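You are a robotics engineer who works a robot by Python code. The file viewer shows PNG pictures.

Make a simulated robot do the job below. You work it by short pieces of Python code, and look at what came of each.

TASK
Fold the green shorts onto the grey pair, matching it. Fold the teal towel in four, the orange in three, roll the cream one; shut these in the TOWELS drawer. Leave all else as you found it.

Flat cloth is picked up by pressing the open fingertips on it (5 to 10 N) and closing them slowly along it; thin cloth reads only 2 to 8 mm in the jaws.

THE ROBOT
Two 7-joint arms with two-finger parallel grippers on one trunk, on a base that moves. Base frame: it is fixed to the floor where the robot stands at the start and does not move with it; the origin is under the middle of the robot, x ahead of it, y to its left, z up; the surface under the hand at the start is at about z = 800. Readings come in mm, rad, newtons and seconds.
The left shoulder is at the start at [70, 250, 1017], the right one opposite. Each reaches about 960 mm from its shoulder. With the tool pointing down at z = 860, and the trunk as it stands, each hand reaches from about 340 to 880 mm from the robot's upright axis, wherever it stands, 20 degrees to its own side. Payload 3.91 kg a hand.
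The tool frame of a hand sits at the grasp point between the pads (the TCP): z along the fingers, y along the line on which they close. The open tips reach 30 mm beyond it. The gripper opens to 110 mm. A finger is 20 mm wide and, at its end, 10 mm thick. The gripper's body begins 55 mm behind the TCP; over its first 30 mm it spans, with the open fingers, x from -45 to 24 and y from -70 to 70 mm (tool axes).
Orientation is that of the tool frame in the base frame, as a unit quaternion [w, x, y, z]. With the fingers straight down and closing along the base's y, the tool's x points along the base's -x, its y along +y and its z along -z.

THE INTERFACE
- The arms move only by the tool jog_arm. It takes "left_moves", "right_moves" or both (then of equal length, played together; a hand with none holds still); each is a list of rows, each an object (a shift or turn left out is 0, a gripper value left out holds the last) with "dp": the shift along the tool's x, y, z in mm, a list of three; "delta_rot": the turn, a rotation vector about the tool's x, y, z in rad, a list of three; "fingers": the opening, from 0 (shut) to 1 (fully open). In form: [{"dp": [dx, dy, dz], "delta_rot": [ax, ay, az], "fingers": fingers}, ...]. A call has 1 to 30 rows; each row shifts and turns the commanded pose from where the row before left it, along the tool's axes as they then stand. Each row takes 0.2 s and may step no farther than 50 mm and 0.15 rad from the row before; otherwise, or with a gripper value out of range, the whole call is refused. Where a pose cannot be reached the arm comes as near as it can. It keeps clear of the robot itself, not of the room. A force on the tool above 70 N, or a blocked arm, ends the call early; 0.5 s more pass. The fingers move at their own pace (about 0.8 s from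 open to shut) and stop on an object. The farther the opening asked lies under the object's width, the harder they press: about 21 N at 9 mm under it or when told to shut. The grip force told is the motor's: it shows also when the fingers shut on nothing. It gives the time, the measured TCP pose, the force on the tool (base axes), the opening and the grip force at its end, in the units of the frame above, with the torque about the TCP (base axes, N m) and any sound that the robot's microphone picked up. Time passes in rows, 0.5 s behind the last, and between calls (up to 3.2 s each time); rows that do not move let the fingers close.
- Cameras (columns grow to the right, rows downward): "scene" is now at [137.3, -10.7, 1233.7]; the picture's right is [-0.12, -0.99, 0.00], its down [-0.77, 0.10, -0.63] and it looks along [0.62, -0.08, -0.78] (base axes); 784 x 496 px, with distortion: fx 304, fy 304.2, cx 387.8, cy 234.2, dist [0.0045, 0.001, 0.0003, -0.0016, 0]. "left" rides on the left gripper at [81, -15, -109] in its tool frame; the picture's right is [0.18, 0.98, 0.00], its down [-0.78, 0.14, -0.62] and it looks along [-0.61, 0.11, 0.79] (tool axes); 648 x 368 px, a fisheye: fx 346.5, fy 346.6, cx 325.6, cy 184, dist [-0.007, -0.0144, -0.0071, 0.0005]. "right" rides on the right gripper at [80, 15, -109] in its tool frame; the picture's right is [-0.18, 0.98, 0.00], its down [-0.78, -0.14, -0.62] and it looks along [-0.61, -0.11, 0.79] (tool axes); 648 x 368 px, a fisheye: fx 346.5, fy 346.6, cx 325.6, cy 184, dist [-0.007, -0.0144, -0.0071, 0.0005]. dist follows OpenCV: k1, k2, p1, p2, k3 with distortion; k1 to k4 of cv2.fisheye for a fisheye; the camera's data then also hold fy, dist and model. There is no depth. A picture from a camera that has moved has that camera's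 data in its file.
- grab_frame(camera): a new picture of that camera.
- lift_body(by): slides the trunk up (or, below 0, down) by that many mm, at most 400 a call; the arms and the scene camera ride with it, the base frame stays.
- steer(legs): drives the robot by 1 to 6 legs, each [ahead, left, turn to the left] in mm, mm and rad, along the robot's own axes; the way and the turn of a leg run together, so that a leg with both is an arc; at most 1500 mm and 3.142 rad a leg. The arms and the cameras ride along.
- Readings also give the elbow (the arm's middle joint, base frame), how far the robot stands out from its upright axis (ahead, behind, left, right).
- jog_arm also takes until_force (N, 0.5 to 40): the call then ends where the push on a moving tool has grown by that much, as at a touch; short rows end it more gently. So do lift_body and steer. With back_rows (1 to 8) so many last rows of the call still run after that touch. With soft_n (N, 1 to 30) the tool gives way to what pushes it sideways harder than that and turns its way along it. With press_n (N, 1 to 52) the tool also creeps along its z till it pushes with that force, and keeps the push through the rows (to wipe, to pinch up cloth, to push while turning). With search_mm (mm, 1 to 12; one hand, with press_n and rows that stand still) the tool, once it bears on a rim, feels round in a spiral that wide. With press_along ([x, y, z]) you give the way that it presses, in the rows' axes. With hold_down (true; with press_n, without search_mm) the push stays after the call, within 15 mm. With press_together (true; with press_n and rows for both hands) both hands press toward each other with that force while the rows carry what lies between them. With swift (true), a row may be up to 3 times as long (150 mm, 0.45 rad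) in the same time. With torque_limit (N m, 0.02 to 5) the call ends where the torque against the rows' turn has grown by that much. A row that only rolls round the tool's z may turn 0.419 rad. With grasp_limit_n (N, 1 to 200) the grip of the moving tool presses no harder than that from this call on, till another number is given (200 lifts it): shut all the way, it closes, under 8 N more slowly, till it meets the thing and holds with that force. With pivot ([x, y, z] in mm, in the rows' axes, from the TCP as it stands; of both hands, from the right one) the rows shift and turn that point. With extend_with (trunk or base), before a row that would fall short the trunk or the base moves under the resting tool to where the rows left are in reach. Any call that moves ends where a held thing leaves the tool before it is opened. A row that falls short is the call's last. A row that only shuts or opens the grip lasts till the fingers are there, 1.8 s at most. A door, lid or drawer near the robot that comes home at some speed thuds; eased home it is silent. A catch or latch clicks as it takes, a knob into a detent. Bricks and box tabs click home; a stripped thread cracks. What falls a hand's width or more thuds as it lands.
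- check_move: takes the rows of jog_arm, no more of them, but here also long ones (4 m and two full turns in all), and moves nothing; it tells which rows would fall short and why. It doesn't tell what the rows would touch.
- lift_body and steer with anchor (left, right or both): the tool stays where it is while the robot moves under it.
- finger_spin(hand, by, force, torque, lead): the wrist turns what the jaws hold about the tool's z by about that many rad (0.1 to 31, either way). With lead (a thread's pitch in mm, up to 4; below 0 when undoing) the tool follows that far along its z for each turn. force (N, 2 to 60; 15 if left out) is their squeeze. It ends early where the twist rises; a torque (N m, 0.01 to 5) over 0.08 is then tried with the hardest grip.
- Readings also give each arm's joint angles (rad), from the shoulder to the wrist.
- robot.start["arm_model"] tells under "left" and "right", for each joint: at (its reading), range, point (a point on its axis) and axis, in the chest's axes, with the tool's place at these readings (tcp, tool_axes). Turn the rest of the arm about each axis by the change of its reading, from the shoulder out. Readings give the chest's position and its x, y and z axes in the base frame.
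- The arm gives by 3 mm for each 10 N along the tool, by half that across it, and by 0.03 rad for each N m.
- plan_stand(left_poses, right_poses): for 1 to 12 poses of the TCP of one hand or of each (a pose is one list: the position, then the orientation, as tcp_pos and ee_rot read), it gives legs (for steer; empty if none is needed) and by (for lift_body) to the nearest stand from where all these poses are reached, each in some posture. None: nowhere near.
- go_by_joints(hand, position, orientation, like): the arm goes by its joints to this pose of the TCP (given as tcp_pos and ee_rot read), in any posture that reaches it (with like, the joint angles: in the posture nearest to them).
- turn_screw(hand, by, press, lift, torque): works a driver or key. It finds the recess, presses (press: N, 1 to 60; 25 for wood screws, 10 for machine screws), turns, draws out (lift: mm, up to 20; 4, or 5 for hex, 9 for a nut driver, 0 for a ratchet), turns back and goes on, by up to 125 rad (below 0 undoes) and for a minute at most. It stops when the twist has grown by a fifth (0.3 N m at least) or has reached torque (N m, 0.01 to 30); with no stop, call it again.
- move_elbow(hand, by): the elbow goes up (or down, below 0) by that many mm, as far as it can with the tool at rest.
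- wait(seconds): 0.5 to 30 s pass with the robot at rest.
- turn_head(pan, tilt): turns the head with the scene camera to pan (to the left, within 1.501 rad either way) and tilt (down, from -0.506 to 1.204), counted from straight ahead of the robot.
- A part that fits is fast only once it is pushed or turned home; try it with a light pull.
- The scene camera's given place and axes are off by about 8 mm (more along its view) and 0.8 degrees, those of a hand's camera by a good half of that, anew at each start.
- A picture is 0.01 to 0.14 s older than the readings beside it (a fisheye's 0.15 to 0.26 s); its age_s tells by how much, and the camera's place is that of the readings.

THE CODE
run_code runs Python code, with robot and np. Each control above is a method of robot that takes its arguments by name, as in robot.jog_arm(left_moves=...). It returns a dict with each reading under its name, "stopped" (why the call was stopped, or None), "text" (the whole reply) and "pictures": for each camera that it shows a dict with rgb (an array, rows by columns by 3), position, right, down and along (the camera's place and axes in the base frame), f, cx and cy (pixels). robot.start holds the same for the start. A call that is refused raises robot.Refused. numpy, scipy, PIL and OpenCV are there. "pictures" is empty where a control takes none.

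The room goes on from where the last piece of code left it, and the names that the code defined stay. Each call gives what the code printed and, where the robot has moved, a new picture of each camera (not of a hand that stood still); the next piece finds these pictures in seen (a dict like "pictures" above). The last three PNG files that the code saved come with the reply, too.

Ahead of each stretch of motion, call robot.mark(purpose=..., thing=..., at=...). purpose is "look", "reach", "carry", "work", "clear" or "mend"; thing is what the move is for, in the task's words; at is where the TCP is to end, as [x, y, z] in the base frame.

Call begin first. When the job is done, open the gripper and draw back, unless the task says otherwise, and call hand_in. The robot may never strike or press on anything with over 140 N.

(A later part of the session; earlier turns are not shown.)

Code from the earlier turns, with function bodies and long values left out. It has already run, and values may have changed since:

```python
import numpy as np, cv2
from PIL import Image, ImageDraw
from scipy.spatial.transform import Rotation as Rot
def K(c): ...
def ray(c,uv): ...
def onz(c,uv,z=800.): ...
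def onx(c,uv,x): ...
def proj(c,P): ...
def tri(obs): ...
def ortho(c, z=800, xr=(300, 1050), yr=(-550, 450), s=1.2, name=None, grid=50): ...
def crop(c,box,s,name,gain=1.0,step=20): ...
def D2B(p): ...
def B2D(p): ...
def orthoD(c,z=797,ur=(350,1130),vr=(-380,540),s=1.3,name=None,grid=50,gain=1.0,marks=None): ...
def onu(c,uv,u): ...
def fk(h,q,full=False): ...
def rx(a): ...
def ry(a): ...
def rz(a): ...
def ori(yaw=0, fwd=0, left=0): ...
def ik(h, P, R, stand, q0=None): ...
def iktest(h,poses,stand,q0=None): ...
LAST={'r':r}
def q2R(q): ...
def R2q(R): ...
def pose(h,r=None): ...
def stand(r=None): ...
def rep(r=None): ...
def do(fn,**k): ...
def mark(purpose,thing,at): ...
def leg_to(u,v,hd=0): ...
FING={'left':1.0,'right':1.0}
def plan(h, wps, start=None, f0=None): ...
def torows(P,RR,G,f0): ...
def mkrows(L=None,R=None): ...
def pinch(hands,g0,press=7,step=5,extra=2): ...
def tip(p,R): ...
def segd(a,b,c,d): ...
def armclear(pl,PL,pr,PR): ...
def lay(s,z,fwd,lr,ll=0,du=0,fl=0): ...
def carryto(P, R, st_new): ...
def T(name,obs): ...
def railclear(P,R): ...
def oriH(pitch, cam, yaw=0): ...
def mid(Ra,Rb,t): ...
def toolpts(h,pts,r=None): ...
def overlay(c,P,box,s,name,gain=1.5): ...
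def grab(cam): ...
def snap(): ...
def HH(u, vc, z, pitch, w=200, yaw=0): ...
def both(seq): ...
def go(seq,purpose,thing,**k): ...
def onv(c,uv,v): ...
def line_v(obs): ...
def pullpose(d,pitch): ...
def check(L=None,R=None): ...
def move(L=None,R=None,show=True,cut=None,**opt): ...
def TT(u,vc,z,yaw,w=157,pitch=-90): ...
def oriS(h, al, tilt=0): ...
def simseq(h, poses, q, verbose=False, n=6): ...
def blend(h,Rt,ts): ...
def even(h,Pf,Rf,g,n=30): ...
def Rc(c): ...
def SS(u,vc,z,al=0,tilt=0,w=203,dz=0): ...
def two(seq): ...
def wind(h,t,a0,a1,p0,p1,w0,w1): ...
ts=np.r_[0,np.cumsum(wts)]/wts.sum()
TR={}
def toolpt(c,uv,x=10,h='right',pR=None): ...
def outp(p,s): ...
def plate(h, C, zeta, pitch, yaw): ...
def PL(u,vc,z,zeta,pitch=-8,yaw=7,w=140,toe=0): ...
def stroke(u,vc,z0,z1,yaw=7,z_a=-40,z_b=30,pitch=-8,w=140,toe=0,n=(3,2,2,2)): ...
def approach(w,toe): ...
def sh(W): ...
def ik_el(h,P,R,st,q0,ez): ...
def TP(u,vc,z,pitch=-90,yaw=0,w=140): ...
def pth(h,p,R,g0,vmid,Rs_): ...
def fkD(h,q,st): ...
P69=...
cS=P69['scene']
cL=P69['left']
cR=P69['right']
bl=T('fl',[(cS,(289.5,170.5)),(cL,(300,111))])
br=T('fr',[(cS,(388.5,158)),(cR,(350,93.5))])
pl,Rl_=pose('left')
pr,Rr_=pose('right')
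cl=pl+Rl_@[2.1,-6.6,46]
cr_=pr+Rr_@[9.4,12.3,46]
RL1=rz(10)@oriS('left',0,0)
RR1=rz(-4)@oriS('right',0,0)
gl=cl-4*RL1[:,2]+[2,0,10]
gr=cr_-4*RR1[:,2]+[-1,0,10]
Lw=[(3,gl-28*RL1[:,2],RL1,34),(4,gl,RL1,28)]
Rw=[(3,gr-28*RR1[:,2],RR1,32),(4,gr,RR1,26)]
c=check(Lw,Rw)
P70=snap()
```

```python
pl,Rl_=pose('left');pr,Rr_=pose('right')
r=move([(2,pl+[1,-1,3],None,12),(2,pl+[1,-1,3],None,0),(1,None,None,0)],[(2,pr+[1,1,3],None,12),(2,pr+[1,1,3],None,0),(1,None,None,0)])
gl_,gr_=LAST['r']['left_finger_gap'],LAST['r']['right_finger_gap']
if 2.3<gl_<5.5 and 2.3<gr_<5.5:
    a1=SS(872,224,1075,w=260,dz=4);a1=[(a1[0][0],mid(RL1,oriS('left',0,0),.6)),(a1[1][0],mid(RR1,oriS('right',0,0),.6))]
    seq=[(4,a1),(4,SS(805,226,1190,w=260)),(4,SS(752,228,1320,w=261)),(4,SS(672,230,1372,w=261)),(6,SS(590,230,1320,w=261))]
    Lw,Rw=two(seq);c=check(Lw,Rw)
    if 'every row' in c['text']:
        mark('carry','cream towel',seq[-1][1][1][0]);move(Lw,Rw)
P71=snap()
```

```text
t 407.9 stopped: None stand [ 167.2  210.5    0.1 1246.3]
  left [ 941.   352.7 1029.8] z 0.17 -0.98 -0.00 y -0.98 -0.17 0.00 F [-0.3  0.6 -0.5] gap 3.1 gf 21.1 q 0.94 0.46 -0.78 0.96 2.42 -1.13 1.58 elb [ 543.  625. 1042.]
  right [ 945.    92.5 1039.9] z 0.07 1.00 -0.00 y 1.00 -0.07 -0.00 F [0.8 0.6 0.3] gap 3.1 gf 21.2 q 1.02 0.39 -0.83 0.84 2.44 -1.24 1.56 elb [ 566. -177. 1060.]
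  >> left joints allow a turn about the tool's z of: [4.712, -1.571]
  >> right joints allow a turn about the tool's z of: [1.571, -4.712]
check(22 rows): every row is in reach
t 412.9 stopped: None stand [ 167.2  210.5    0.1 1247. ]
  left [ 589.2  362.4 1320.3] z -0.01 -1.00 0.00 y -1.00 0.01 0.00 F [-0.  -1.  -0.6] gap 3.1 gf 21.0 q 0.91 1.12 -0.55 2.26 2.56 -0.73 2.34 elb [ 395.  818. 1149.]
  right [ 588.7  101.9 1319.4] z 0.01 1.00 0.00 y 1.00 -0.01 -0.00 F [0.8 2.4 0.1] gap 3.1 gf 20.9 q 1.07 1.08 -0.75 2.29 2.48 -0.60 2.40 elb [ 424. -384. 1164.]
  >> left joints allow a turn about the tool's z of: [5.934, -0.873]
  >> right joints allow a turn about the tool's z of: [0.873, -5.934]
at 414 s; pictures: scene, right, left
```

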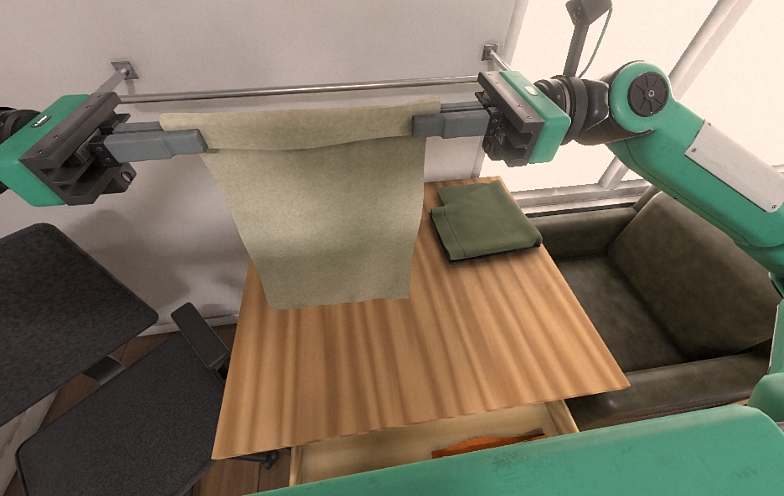

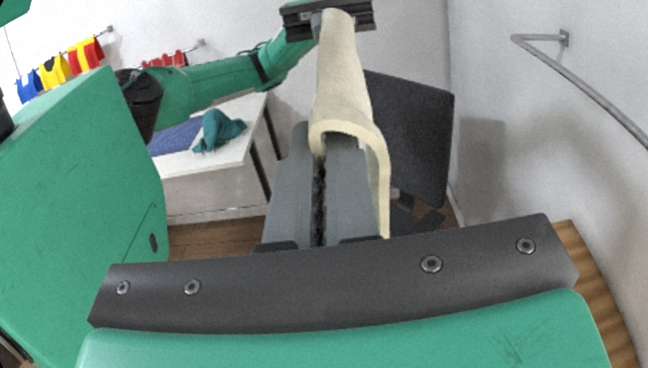

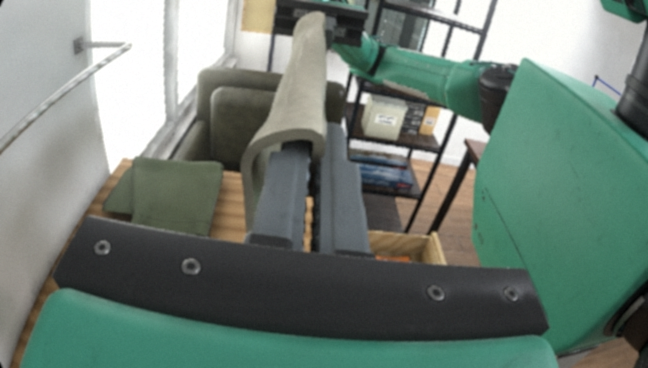

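```python
mark('carry','cream towel',(480,130,1320))
r=do('steer',legs=[leg_to(55,246,0)]);rep(r)
pl,Rl_=pose('left');pr,Rr_=pose('right');c0_=(pl+pr)/2;print(c0_)
n=30;p1=np.array([450,254,1135.]);AL1=240
for h in ('left','right'):
    p,R=pose(h)
    P=np.array([wind(h,t,0,AL1,c0_,p1,pl[1]-pr[1],259.5) for t in ts]);P+=np.outer(np.clip(1-ts*4,0,1),p-P[0])
    RR=np.array([oriS(h,AL1*t,0) for t in ts]);dR=Rot.from_matrix(R@RR[0].T).as_rotvec()
    RR=np.array([Rot.from_rotvec(dR*max(0,1-4*t)).as_matrix()@Rk for t,Rk in zip(ts,RR)])
    TR[h]=(P,RR,np.zeros(n+1))
c=check(TR['left'],TR['right'])
if 'every row' in c['text']:
    mark('work','roll the cream towel',TR['right'][0][-1]);move(TR['left'],TR['right'])
P72=snap()
crop(P72['scene'],(180,150,600,450),2.6,'s.png',step=20)
```

```text
t 416.0 stopped: None stand [  54.7  246.9    0.  1247. ]
  left [ 477.6  397.6 1319.5] z -0.00 -1.00 0.00 y -1.00 0.00 0.00 F [-0.2 -0.8 -0.8] gap 3.1 gf 21.0 q 0.91 1.12 -0.55 2.26 2.56 -0.73 2.34 elb [ 283.  853. 1149.]
  right [ 476.9  137.3 1318.9] z 0.01 1.00 0.00 y 1.00 -0.01 -0.00 F [0.8 2.  0.2] gap 3.1 gf 20.3 q 1.07 1.07 -0.75 2.29 2.48 -0.60 2.40 elb [ 311. -348. 1164.]
[ 477.3  267.5 1319.2]
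check(30 rows): every row is in reach
t 422.8 stopped: None stand [  54.8  246.8    0.  1246.8]
  left [ 448.7  382.1 1135.5] z -0.00 -1.00 -0.00 y 0.51 -0.00 0.86 F [-0.1 -0.1 -0.8] gap 3.4 gf 21.3 q 0.12 0.36 0.07 2.32 1.88 -1.38 -1.77 elb [190. 638. 877.]
  right [ 449.9  123.9 1135.5] z 0.00 1.00 -0.00 y -0.50 -0.00 -0.86 F [0.9 1.1 0.2] gap 3.1 gf 20.7 q 0.13 0.44 -0.02 2.32 1.89 -1.26 -1.79 elb [ 192. -173.  891.]
  >> left joints allow a turn about the tool's z of: [1.222, -5.585]
  >> right joints allow a turn about the tool's z of: [5.585, -1.222]
at 424 s; pictures: scene, right, left, s.png
```

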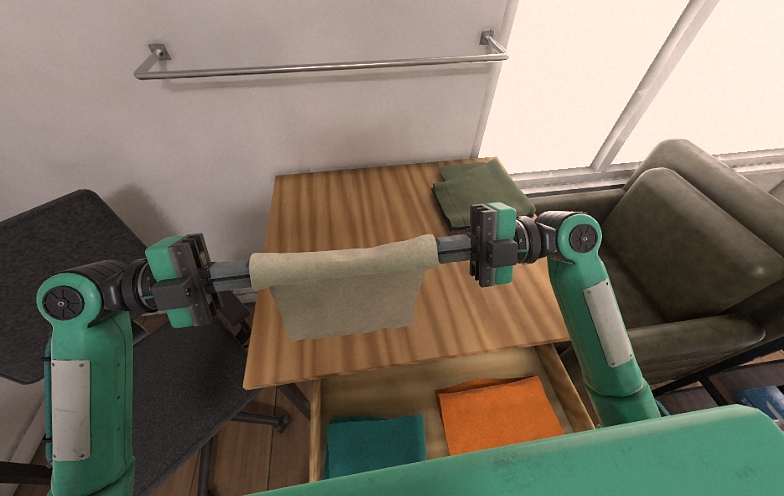

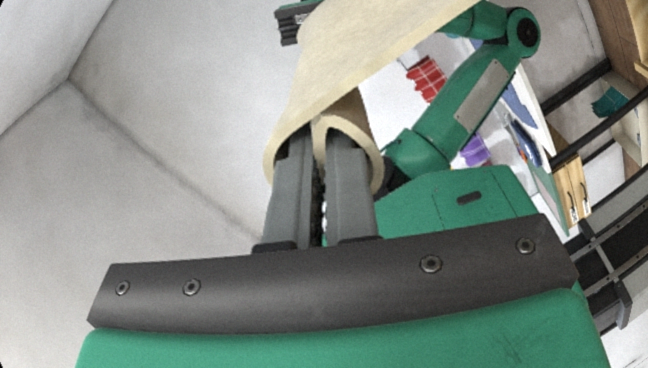

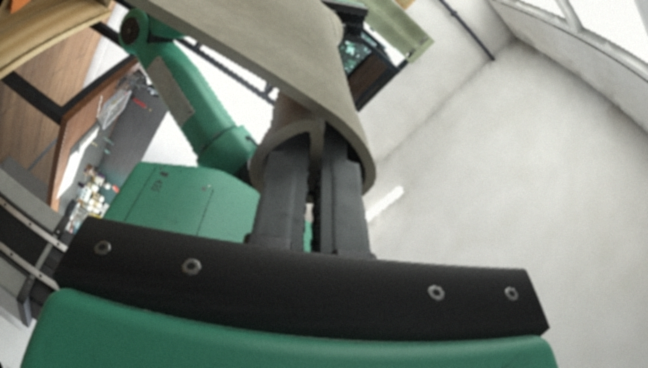

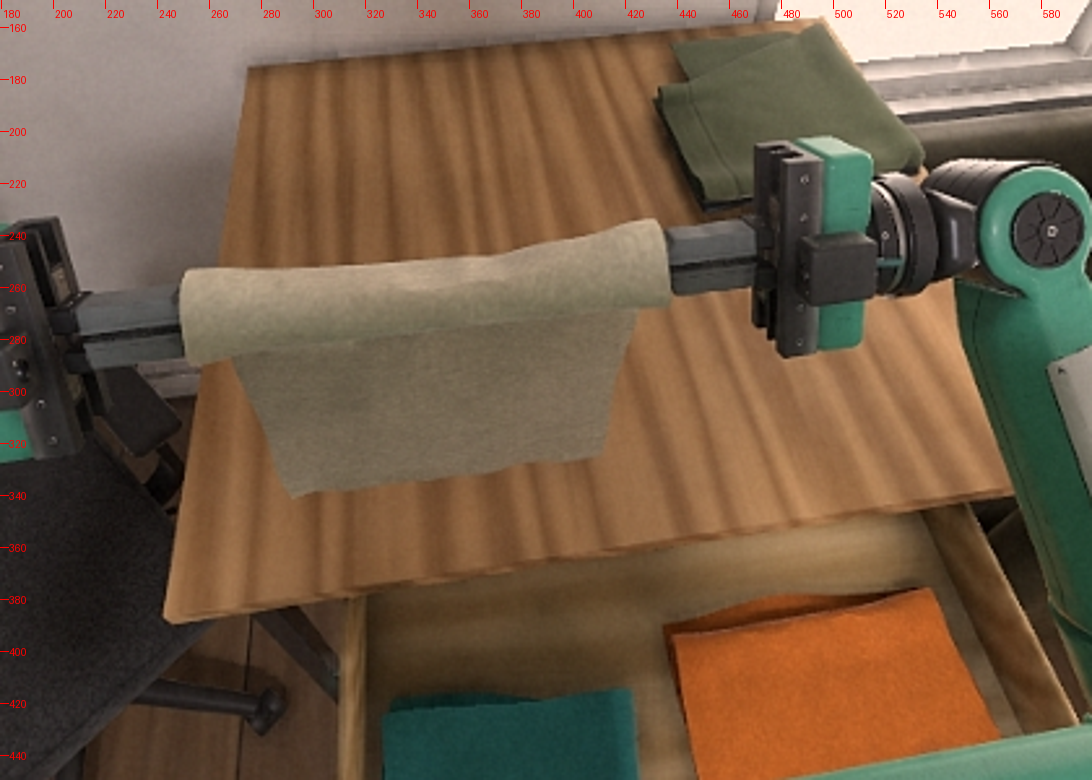

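```python
zb=onu(P72['scene'],[(292,340),(350,332),(411,324)],465);print(zb.round())
Lh=1135-zb[:,2].mean();print('hang',Lh)
zt=797+Lh-3;uf=462+(Lh-8-30)+10;print(zt,uf)
seq=[(3,SS(445,254,zt+3,250,0,259)),(2,SS(478,254,zt-40,257,0,259)),(3,SS(538,254,zt-120,264,0,259)),(4,SS(uf-95,254,893,268,10,257)),(3,SS(uf-35,254,853,268,23,252)),(3,SS(uf,254,835,268,31,247))]
Lw,Rw=two(seq);c=check(Lw,Rw)
if 'every row' in c['text'] and 270<Lh<330:
    mark('work','roll the cream towel',Rw[-1][1]);move(Lw,Rw)
    P73=snap()
    crop(P73['scene'],(220,170,540,400),3.4,'s.png',step=20)
```

```text
[[465. 390. 863.]
 [465. 273. 861.]
 [465. 144. 857.]]
hang 274.7241051749987
1068.7241051749988 708.7241051749987
check(18 rows): every row is in reach
t 427.8 stopped: None stand [  54.8  246.8    0.  1247. ]
  left [710.4 377.2 835.7] z -0.00 -0.86 -0.51 y 0.03 -0.51 0.86 F [-0.5  0.2 -0.2] gap 3.1 gf 20.6 q 0.53 0.25 -0.28 1.19 1.37 -1.49 -2.96 elb [341. 591. 922.]
  right [710.  131.1 835.6] z 0.00 0.86 -0.51 y -0.03 -0.51 -0.86 F [0.3 0.6 1.2] gap 3.1 gf 21.1 q 0.54 0.28 -0.36 1.20 1.42 -1.42 -2.93 elb [ 342. -105.  926.]
  >> left joints allow a turn about the tool's z of: [0.0, -6.109]
  >> right joints allow a turn about the tool's z of: [6.109, 0.0]
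at 428 s; pictures: scene, right, left, s.png
```

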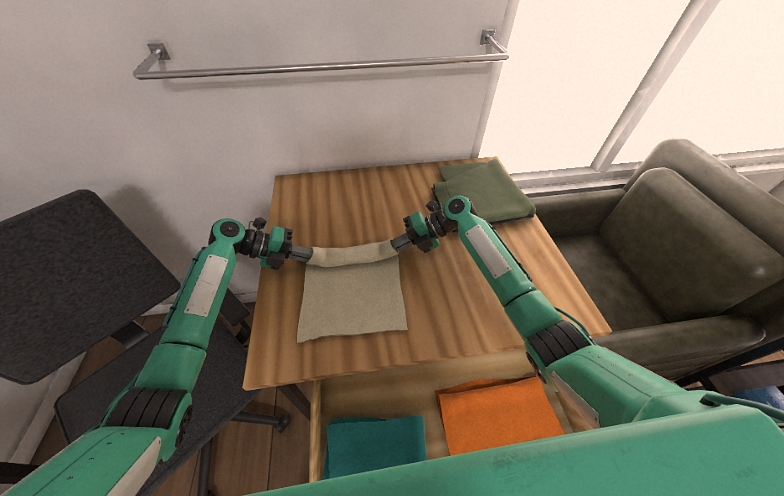

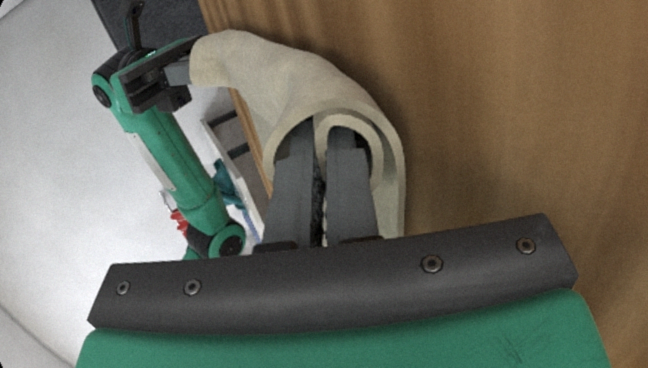

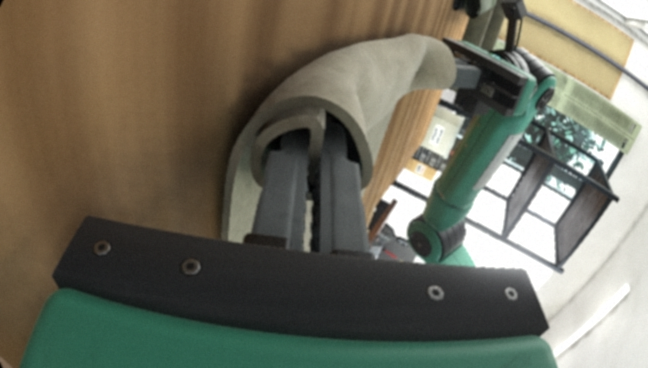

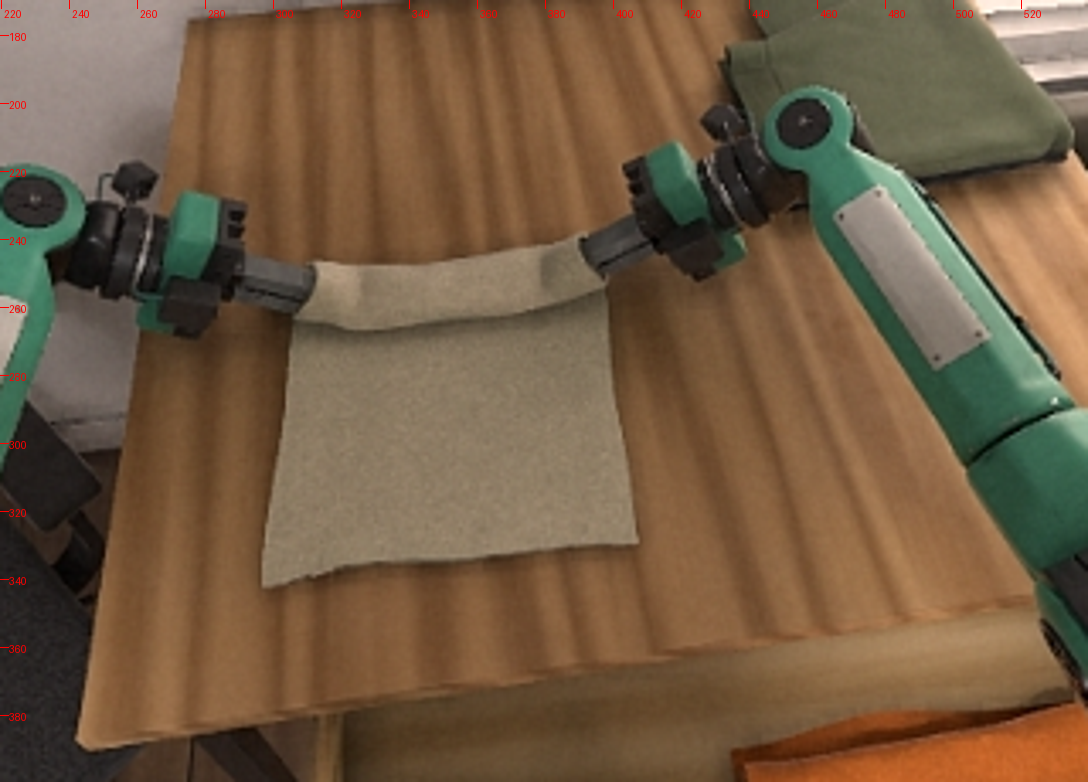

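```python
pr,Rr_=pose('right')
mark('clear','cream towel',pr+[0,-42,4])
r=move(None,[(2,pr,None,7.5),(1,pr,None,7.5),(2,pr+[0,-13,0],None,7.5),(4,pr+[0,-42,4],None,7.5)])
P74=snap()
crop(P74['scene'],(260,200,460,360),5,'s.png',step=20)
crop(P74['right'],(170,0,420,200),4,'r.png',step=20)
```

```text
t 430.3 stopped: None stand [  54.8  246.8    0.  1247. ]
  left [710.3 377.5 835.9] z -0.00 -0.86 -0.51 y 0.03 -0.51 0.86 F [-0.2  0.5 -0.4] gap 3.1 gf 20.9 q 0.53 0.25 -0.28 1.20 1.37 -1.48 -2.96 elb [341. 591. 922.]
  right [709.8  88.4 839.9] z 0.01 0.86 -0.51 y -0.03 -0.51 -0.86 F [0.7 0.7 0.2] gap 7.8 gf 0.1 q 0.54 0.33 -0.33 1.20 1.47 -1.46 -2.96 elb [ 339. -127.  931.]
  >> right joints allow a turn about the tool's z of: [6.109, 0.0]
at 430 s; pictures: scene, right, s.png, r.png
```

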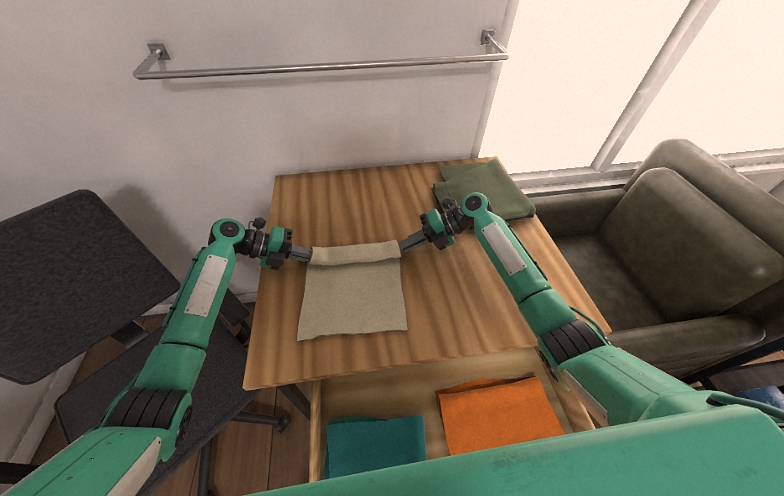

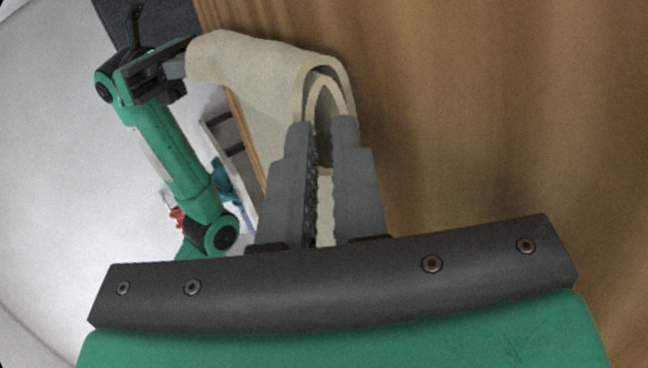

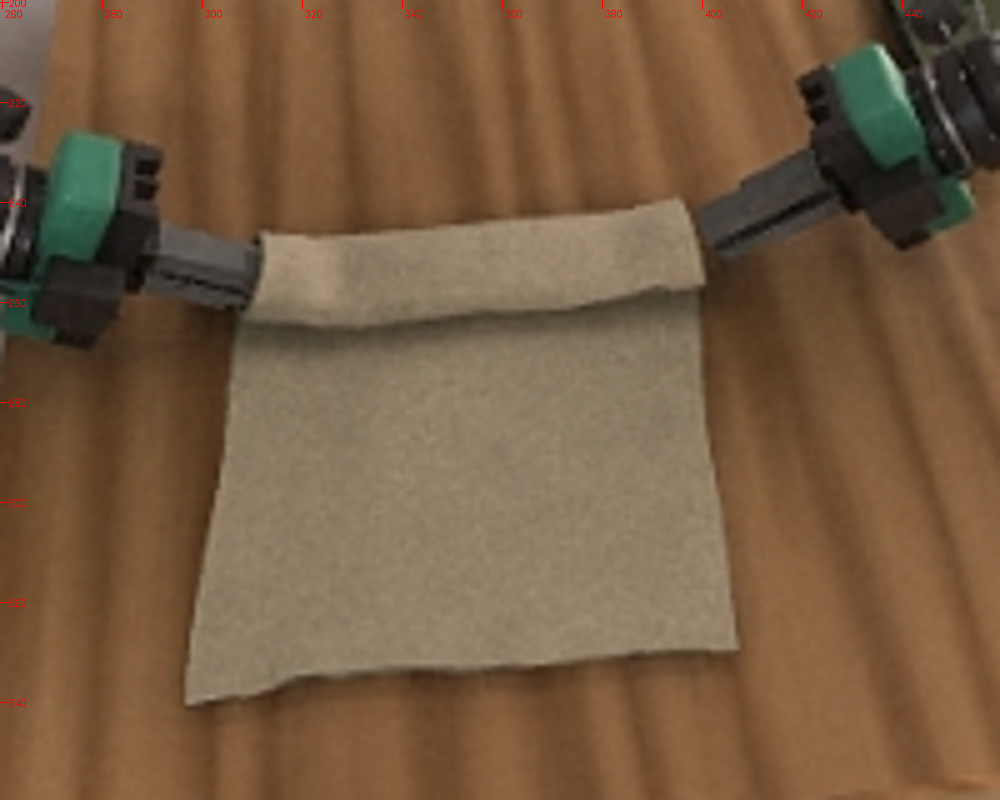

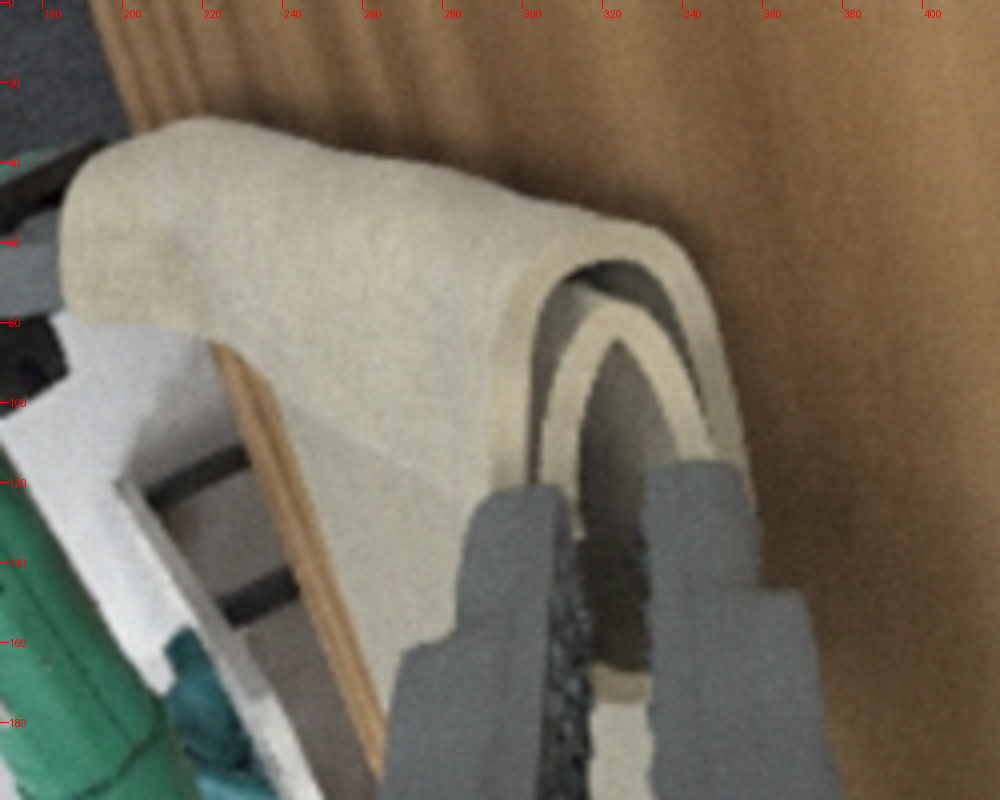

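```python
cS=P74['scene'];cR=P74['right']
orthoD(cS,818,(440,800),(80,440),2.6,'o.png',grid=20)
T('near',[(cS,(400,257)),(cR,(322,175))]);T('far top',[(cS,(396,239.5)),(cR,(305,62))])
pts={'far out':(322,56),'inner apex in':(324,85),'tab under':(314,120),'tab tip':(312,134),'floor':(340,116),'near in':(323,167),'near out':(323,175),'top':(291,110),'bottom out':(357,120)}
for v_ in (116,122,128):
    print(v_,{k:onv(cR,p_,v_)[0,[0,2]].round().tolist() for k,p_ in pts.items()})
pr,Rr_=pose('right')
for s in (-1,1): print('tip',(pr+30*Rr_[:,2]+s*9.4*Rr_[:,1]).round(1),proj(cR,D2B((pr+30*Rr_[:,2]+s*9.4*Rr_[:,1]+10*Rr_[:,0])[None])).round(),proj(cS,D2B((pr+30*Rr_[:,2]+s*9.4*Rr_[:,1])[None])).round(1))
```

```text
near [674.1 133.2 820.9] [4.6 4.6]
far top [740.5 131.4 814.9] [3.9 3.9]
116 {'far out': [749.0, 816.0], 'inner apex in': [736.0, 818.0], 'tab under': [722.0, 827.0], 'tab tip': [716.0, 830.0], 'floor': [718.0, 814.0], 'near in': [696.0, 829.0], 'near out': [692.0, 830.0], 'top': [731.0, 836.0], 'bottom out': [712.0, 805.0]}
122 {'far out': [747.0, 813.0], 'inner apex in': [733.0, 815.0], 'tab under': [719.0, 825.0], 'tab tip': [712.0, 828.0], 'floor': [715.0, 811.0], 'near in': [692.0, 826.0], 'near out': [687.0, 828.0], 'top': [728.0, 834.0], 'bottom out': [708.0, 802.0]}
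128 {'far out': [745.0, 810.0], 'inner apex in': [731.0, 813.0], 'tab under': [715.0, 822.0], 'tab tip': [709.0, 825.0], 'floor': [711.0, 808.0], 'near in': [688.0, 824.0], 'near out': [683.0, 825.0], 'top': [725.0, 832.0], 'bottom out': [705.0, 798.0]}
tip [710.3 118.9 832.7] [[302. 126.]] [[401.7 242. ]]
tip [709.6 109.4 816.5] [[343. 119.]] [[405.  245.5]]
at 430 s; pictures: o.png
```

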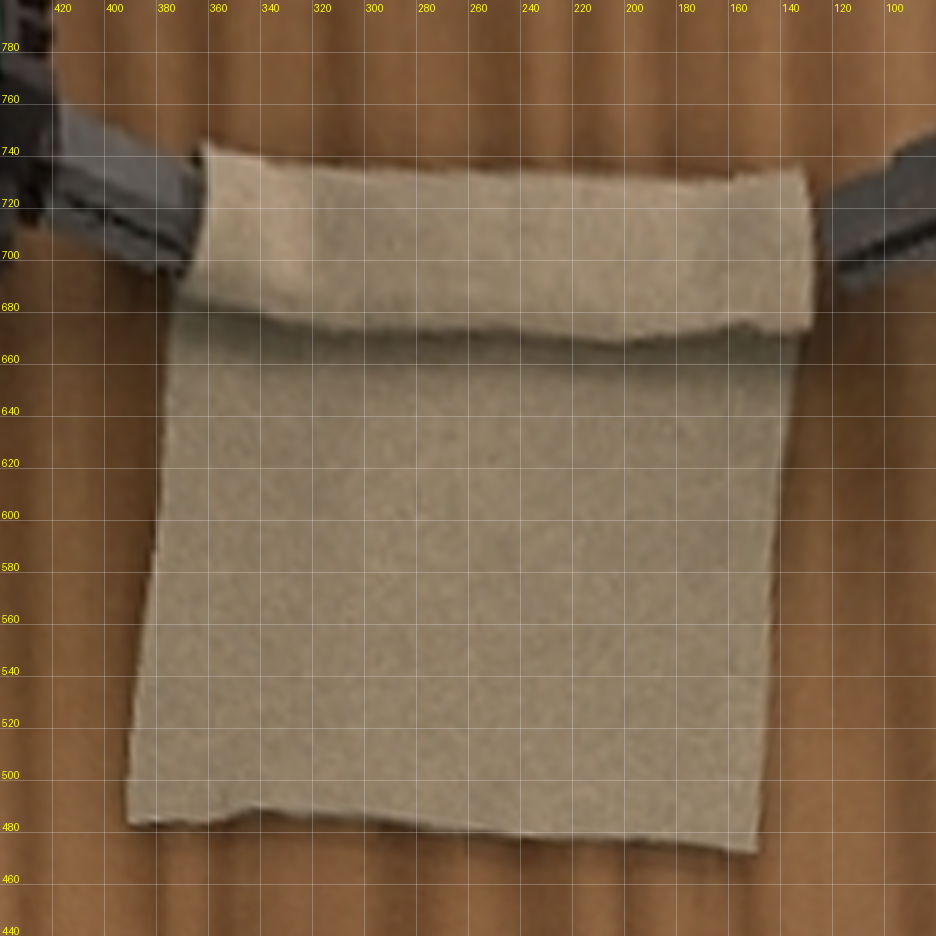

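```python
def rollrows(h,al0,al1,tilt,Pf,n,g):
    w=np.ones(n);w[[0,-1]]=.5;w[[1,-2]]=.85;t=np.r_[0,np.cumsum(w)]/w.sum()
    p,R=pose(h);RR=np.array([oriS(h,al0+(al1-al0)*x,tilt) for x in t])
    RR=np.array([R@RR[0].T@Rk for Rk in RR])   # pure roll about the tool's own z
    P=np.array([Pf(x) for x in t]);G=np.interp(t,[0,.5,1],[FING[h]*110,g,g])
    rows=[{'dp':[float(x) for x in RR[k].T@(P[k+1]-P[k])],'delta_rot':[0.,0.,float(Rot.from_matrix(RR[k].T@RR[k+1]).as_rotvec()[2])],'fingers':float(G[k+1]/110)} for k in range(n)]
    return rows,P,RR
def lowtip(h,C,al,tilt,g):
    # TCP for the lower fingertip's centre at C
    R=oriS(h,al,tilt);up=R[:,1]*np.sign(R[2,1]);return np.array(C,float)-30*R[:,2]+(g/2+5.5)*up
from scipy.interpolate import PchipInterpolator as PC
pr,Rr_=pose('right')
for al in (-72,-82,-90,-98):
    pe=lowtip('right',(713,104,819),al,31,24)
    Pf=PC([0,.12,.3,.6,1],np.array([pr,pr+[-4,-3,45],pr+[-6,-4,62],(pr+pe)/2+[-4,-3,45],pe]))
    rows,P,RR=rollrows('right',268,al,31,Pf,18,24)
    print(al,pe.round(),max(abs(r_['delta_rot'][2]) for r_ in rows),robot.check_move(right_moves=rows)['text'])
cam=P-109*RR[:,:,2]+100*RR[:,:,0];print(cam.round().tolist())
```

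```text
-72 [708.  87. 849.] 0.35533649441800785 every row is in reach
-82 [711.  87. 849.] 0.3657875677832432 every row is in reach
-90 [713.  87. 849.] 0.3741484264754319 every row is in reach
-98 [715.  87. 849.] 0.38250928516762017 every row is in reach
[[809.0, -8.0, 893.0], [805.0, -18.0, 891.0], [791.0, -35.0, 886.0], [764.0, -50.0, 875.0], [729.0, -59.0, 868.0], [691.0, -60.0, 871.0], [654.0, -54.0, 882.0], [626.0, -41.0, 902.0], [609.0, -24.0, 929.0], [606.0, -4.0, 958.0], [618.0, 14.0, 986.0], [642.0, 30.0, 1009.0], [676.0, 40.0, 1021.0], [715.0, 43.0, 1021.0], [753.0, 38.0, 1007.0], [785.0, 27.0, 982.0], [806.0, 11.0, 947.0], [814.0, -5.0, 914.0], [814.0, -14.0, 893.0]]
at 430 s; pictures: scene
```

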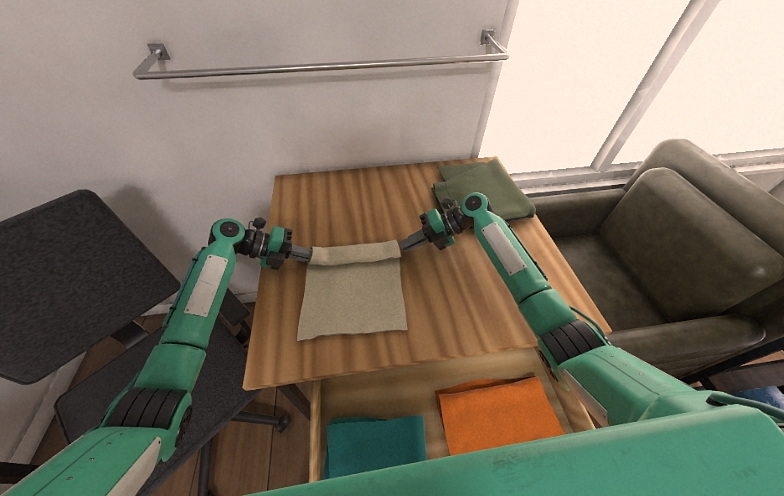

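```python
ALG=-95
pe=lowtip('right',(713,102,819),ALG,31,24)
Pf=PC([0,.1,.28,.6,1],np.array([pr,pr+[-4,-7,46],pr+[-8,-9,70],(pr+pe)/2+[-5,-8,48],pe]))
rows,P,RR=rollrows('right',268,ALG,31,Pf,18,24)
t_=robot.check_move(right_moves=rows)['text'];print(t_,max(np.linalg.norm(r_['dp']) for r_ in rows))
if 'every row' in t_:
    mark('reach','cream towel',pe)
    try:
        r=do('jog_arm',right_moves=rows);FING['right']=24/110;rep(r)
        P75=snap();crop(P75['right'],(190,0,440,220),4,'r.png',step=20)
    except robot.Refused as e: print('refused',e)
```

```text
every row is in reach 23.917639614425074
refused row 1 steps farther than a row can; nothing moved
at 430 s; pictures: scene
```

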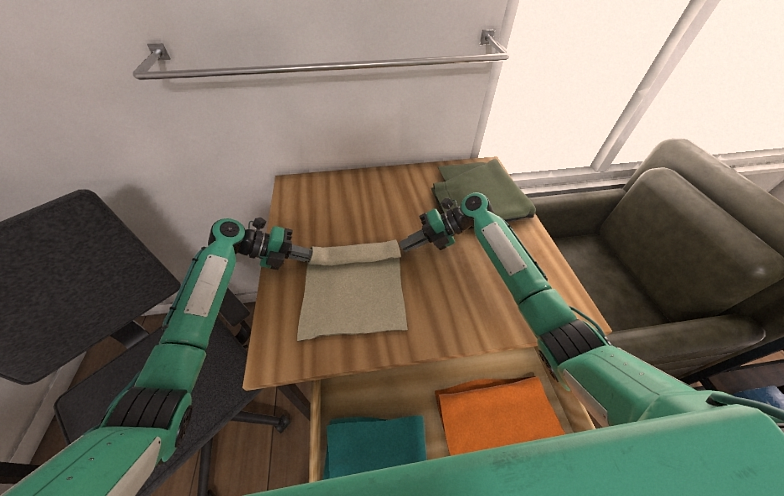

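```python
def spinback(h,al0,al1,tilt,ph,pe,g,n1=3,n3=5):
    p,R=pose(h);tot=np.radians(al1-al0);slow=0.135*np.sign(tot)
    a1=[slow*.6]+[slow]*(n1-1);a3=[slow]*(n3-2)+[slow*.7,slow*.3]
    rest=tot-sum(a1)-sum(a3);n2=int(np.ceil(abs(rest)/0.41));al=al0+np.degrees(np.r_[0,np.cumsum(a1+[rest/n2]*n2+a3)])
    RR=np.array([oriS(h,x,tilt) for x in al]);RR=np.array([R@RR[0].T@Rk for Rk in RR])
    e=lambda n:(1-np.cos(np.linspace(0,np.pi,n+1)[1:]))/2
    P=np.array([p]+[p+(ph-p)*x for x in e(n1)]+[ph]*n2+[ph+(pe-ph)*x for x in e(n3)])
    rows=[]
    for k in range(len(P)-1):
        row={'delta_rot':[0.,0.,float(Rot.from_matrix(RR[k].T@RR[k+1]).as_rotvec()[2])]}
        if np.linalg.norm(P[k+1]-P[k])>1e-6: row['dp']=[float(x) for x in RR[k].T@(P[k+1]-P[k])];row['fingers']=float(g/110 if k>=n1 else FING[h]+(g/110-FING[h])*(k+1)/n1)
        rows.append(row)
    return rows
rows=spinback('right',268,ALG,31,pr+[-6,-10,68],pe,24)
t_=robot.check_move(right_moves=rows)['text'];print(len(rows),t_)
if 'every row' in t_:
    mark('reach','cream towel',pe)
    try:
        r=do('jog_arm',right_moves=rows);FING['right']=24/110;rep(r)
        P75=snap();crop(P75['right'],(190,0,440,220),4,'r.png',step=20)
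    except robot.Refused as e: print('refused',e)
```

```text
22 every row is in reach
t 435.1 stopped: None stand [  54.8  246.7    0.  1246.7]
  left [710.3 378.  835.8] z -0.00 -0.86 -0.51 y 0.03 -0.51 0.86 F [-0.5  0.5 -0.6] gap 3.1 gf 20.4 q 0.53 0.25 -0.28 1.20 1.37 -1.49 -2.96 elb [341. 592. 921.]
  right [715.1  85.6 848.9] z -0.00 0.86 -0.51 y -0.08 -0.51 -0.86 F [1.  0.7 0.5] gap 23.8 gf 0.0 q 0.65 -0.25 0.66 1.19 0.45 -2.00 3.01 elb [377.  83. 947.]
  >> right joints allow a turn about the tool's z of: [0.0, -6.283]
at 435 s; pictures: scene, right, r.png
```

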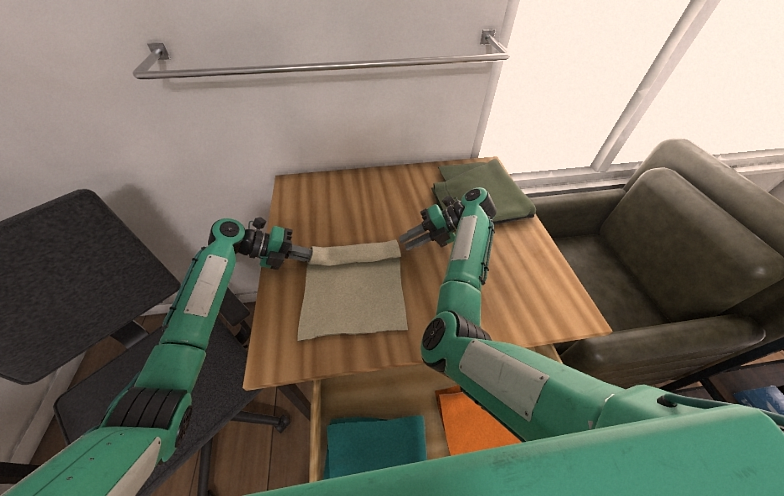

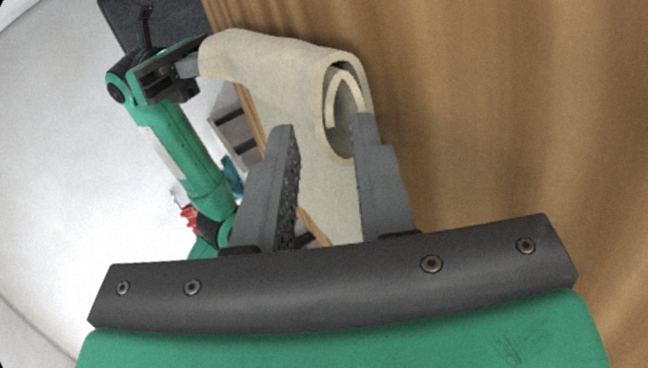

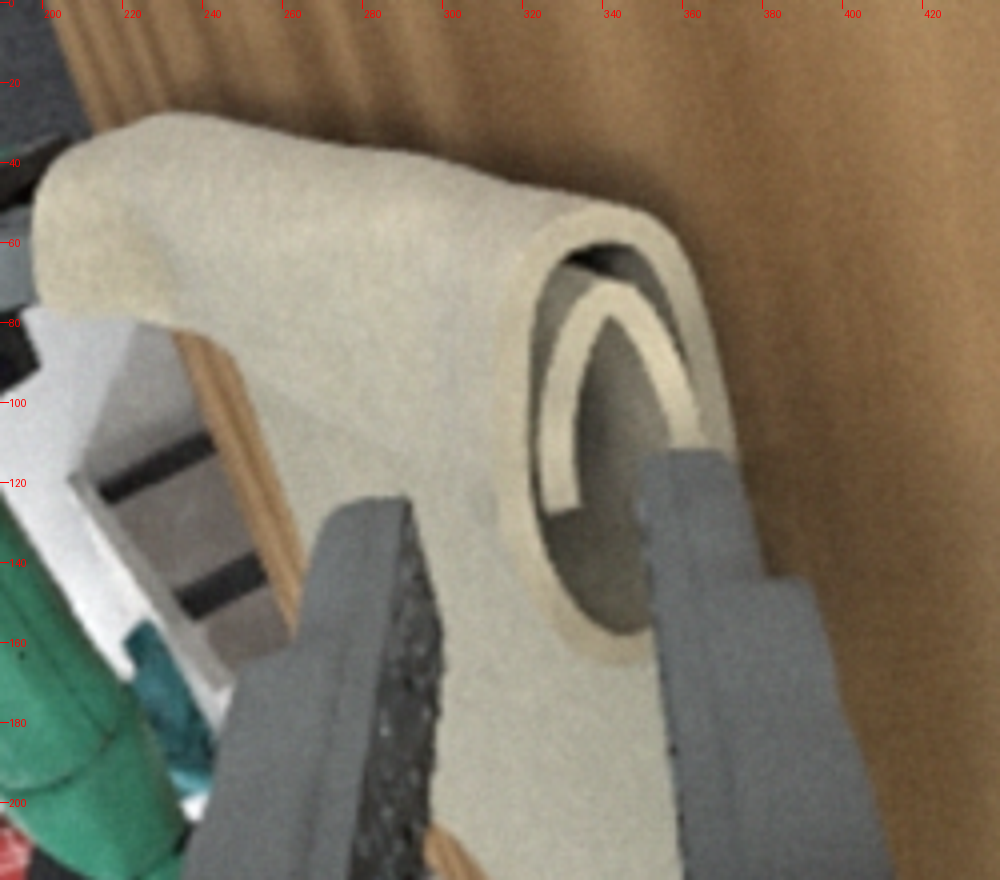

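```python
P76=snap()
Image.fromarray(P76['scene']['rgb']).resize((1568,992),Image.BICUBIC).save('a.png')
crop(P76['right'],(0,0,648,368),2,'b.png',1.0,20)
crop(P76['left'],(0,0,648,368),2,'c.png',1.0,20)
rep(LAST['r'])
print(ts)
```

```text
t 435.1 stopped: None stand [  54.8  246.7    0.  1246.7]
  left [710.3 378.  835.8] z -0.00 -0.86 -0.51 y 0.03 -0.51 0.86 F [-0.5  0.5 -0.6] gap 3.1 gf 20.4 q 0.53 0.25 -0.28 1.20 1.37 -1.49 -2.96 elb [341. 592. 921.]
  right [715.1  85.6 848.9] z -0.00 0.86 -0.51 y -0.08 -0.51 -0.86 F [1.  0.7 0.5] gap 23.8 gf 0.0 q 0.65 -0.25 0.66 1.19 0.45 -2.00 3.01 elb [377.  83. 947.]
  >> right joints allow a turn about the tool's z of: [0.0, -6.283]
[0.  0.  0.  0.1 0.1 0.2 0.2 0.2 0.3 0.3 0.3 0.4 0.4 0.4 0.5 0.5 0.5 0.6 0.6 0.6 0.7 0.7 0.7 0.8 0.8 0.8 0.9 0.9 1.  1.  1. ]
at 435 s; pictures: a.png, b.png, c.png
```

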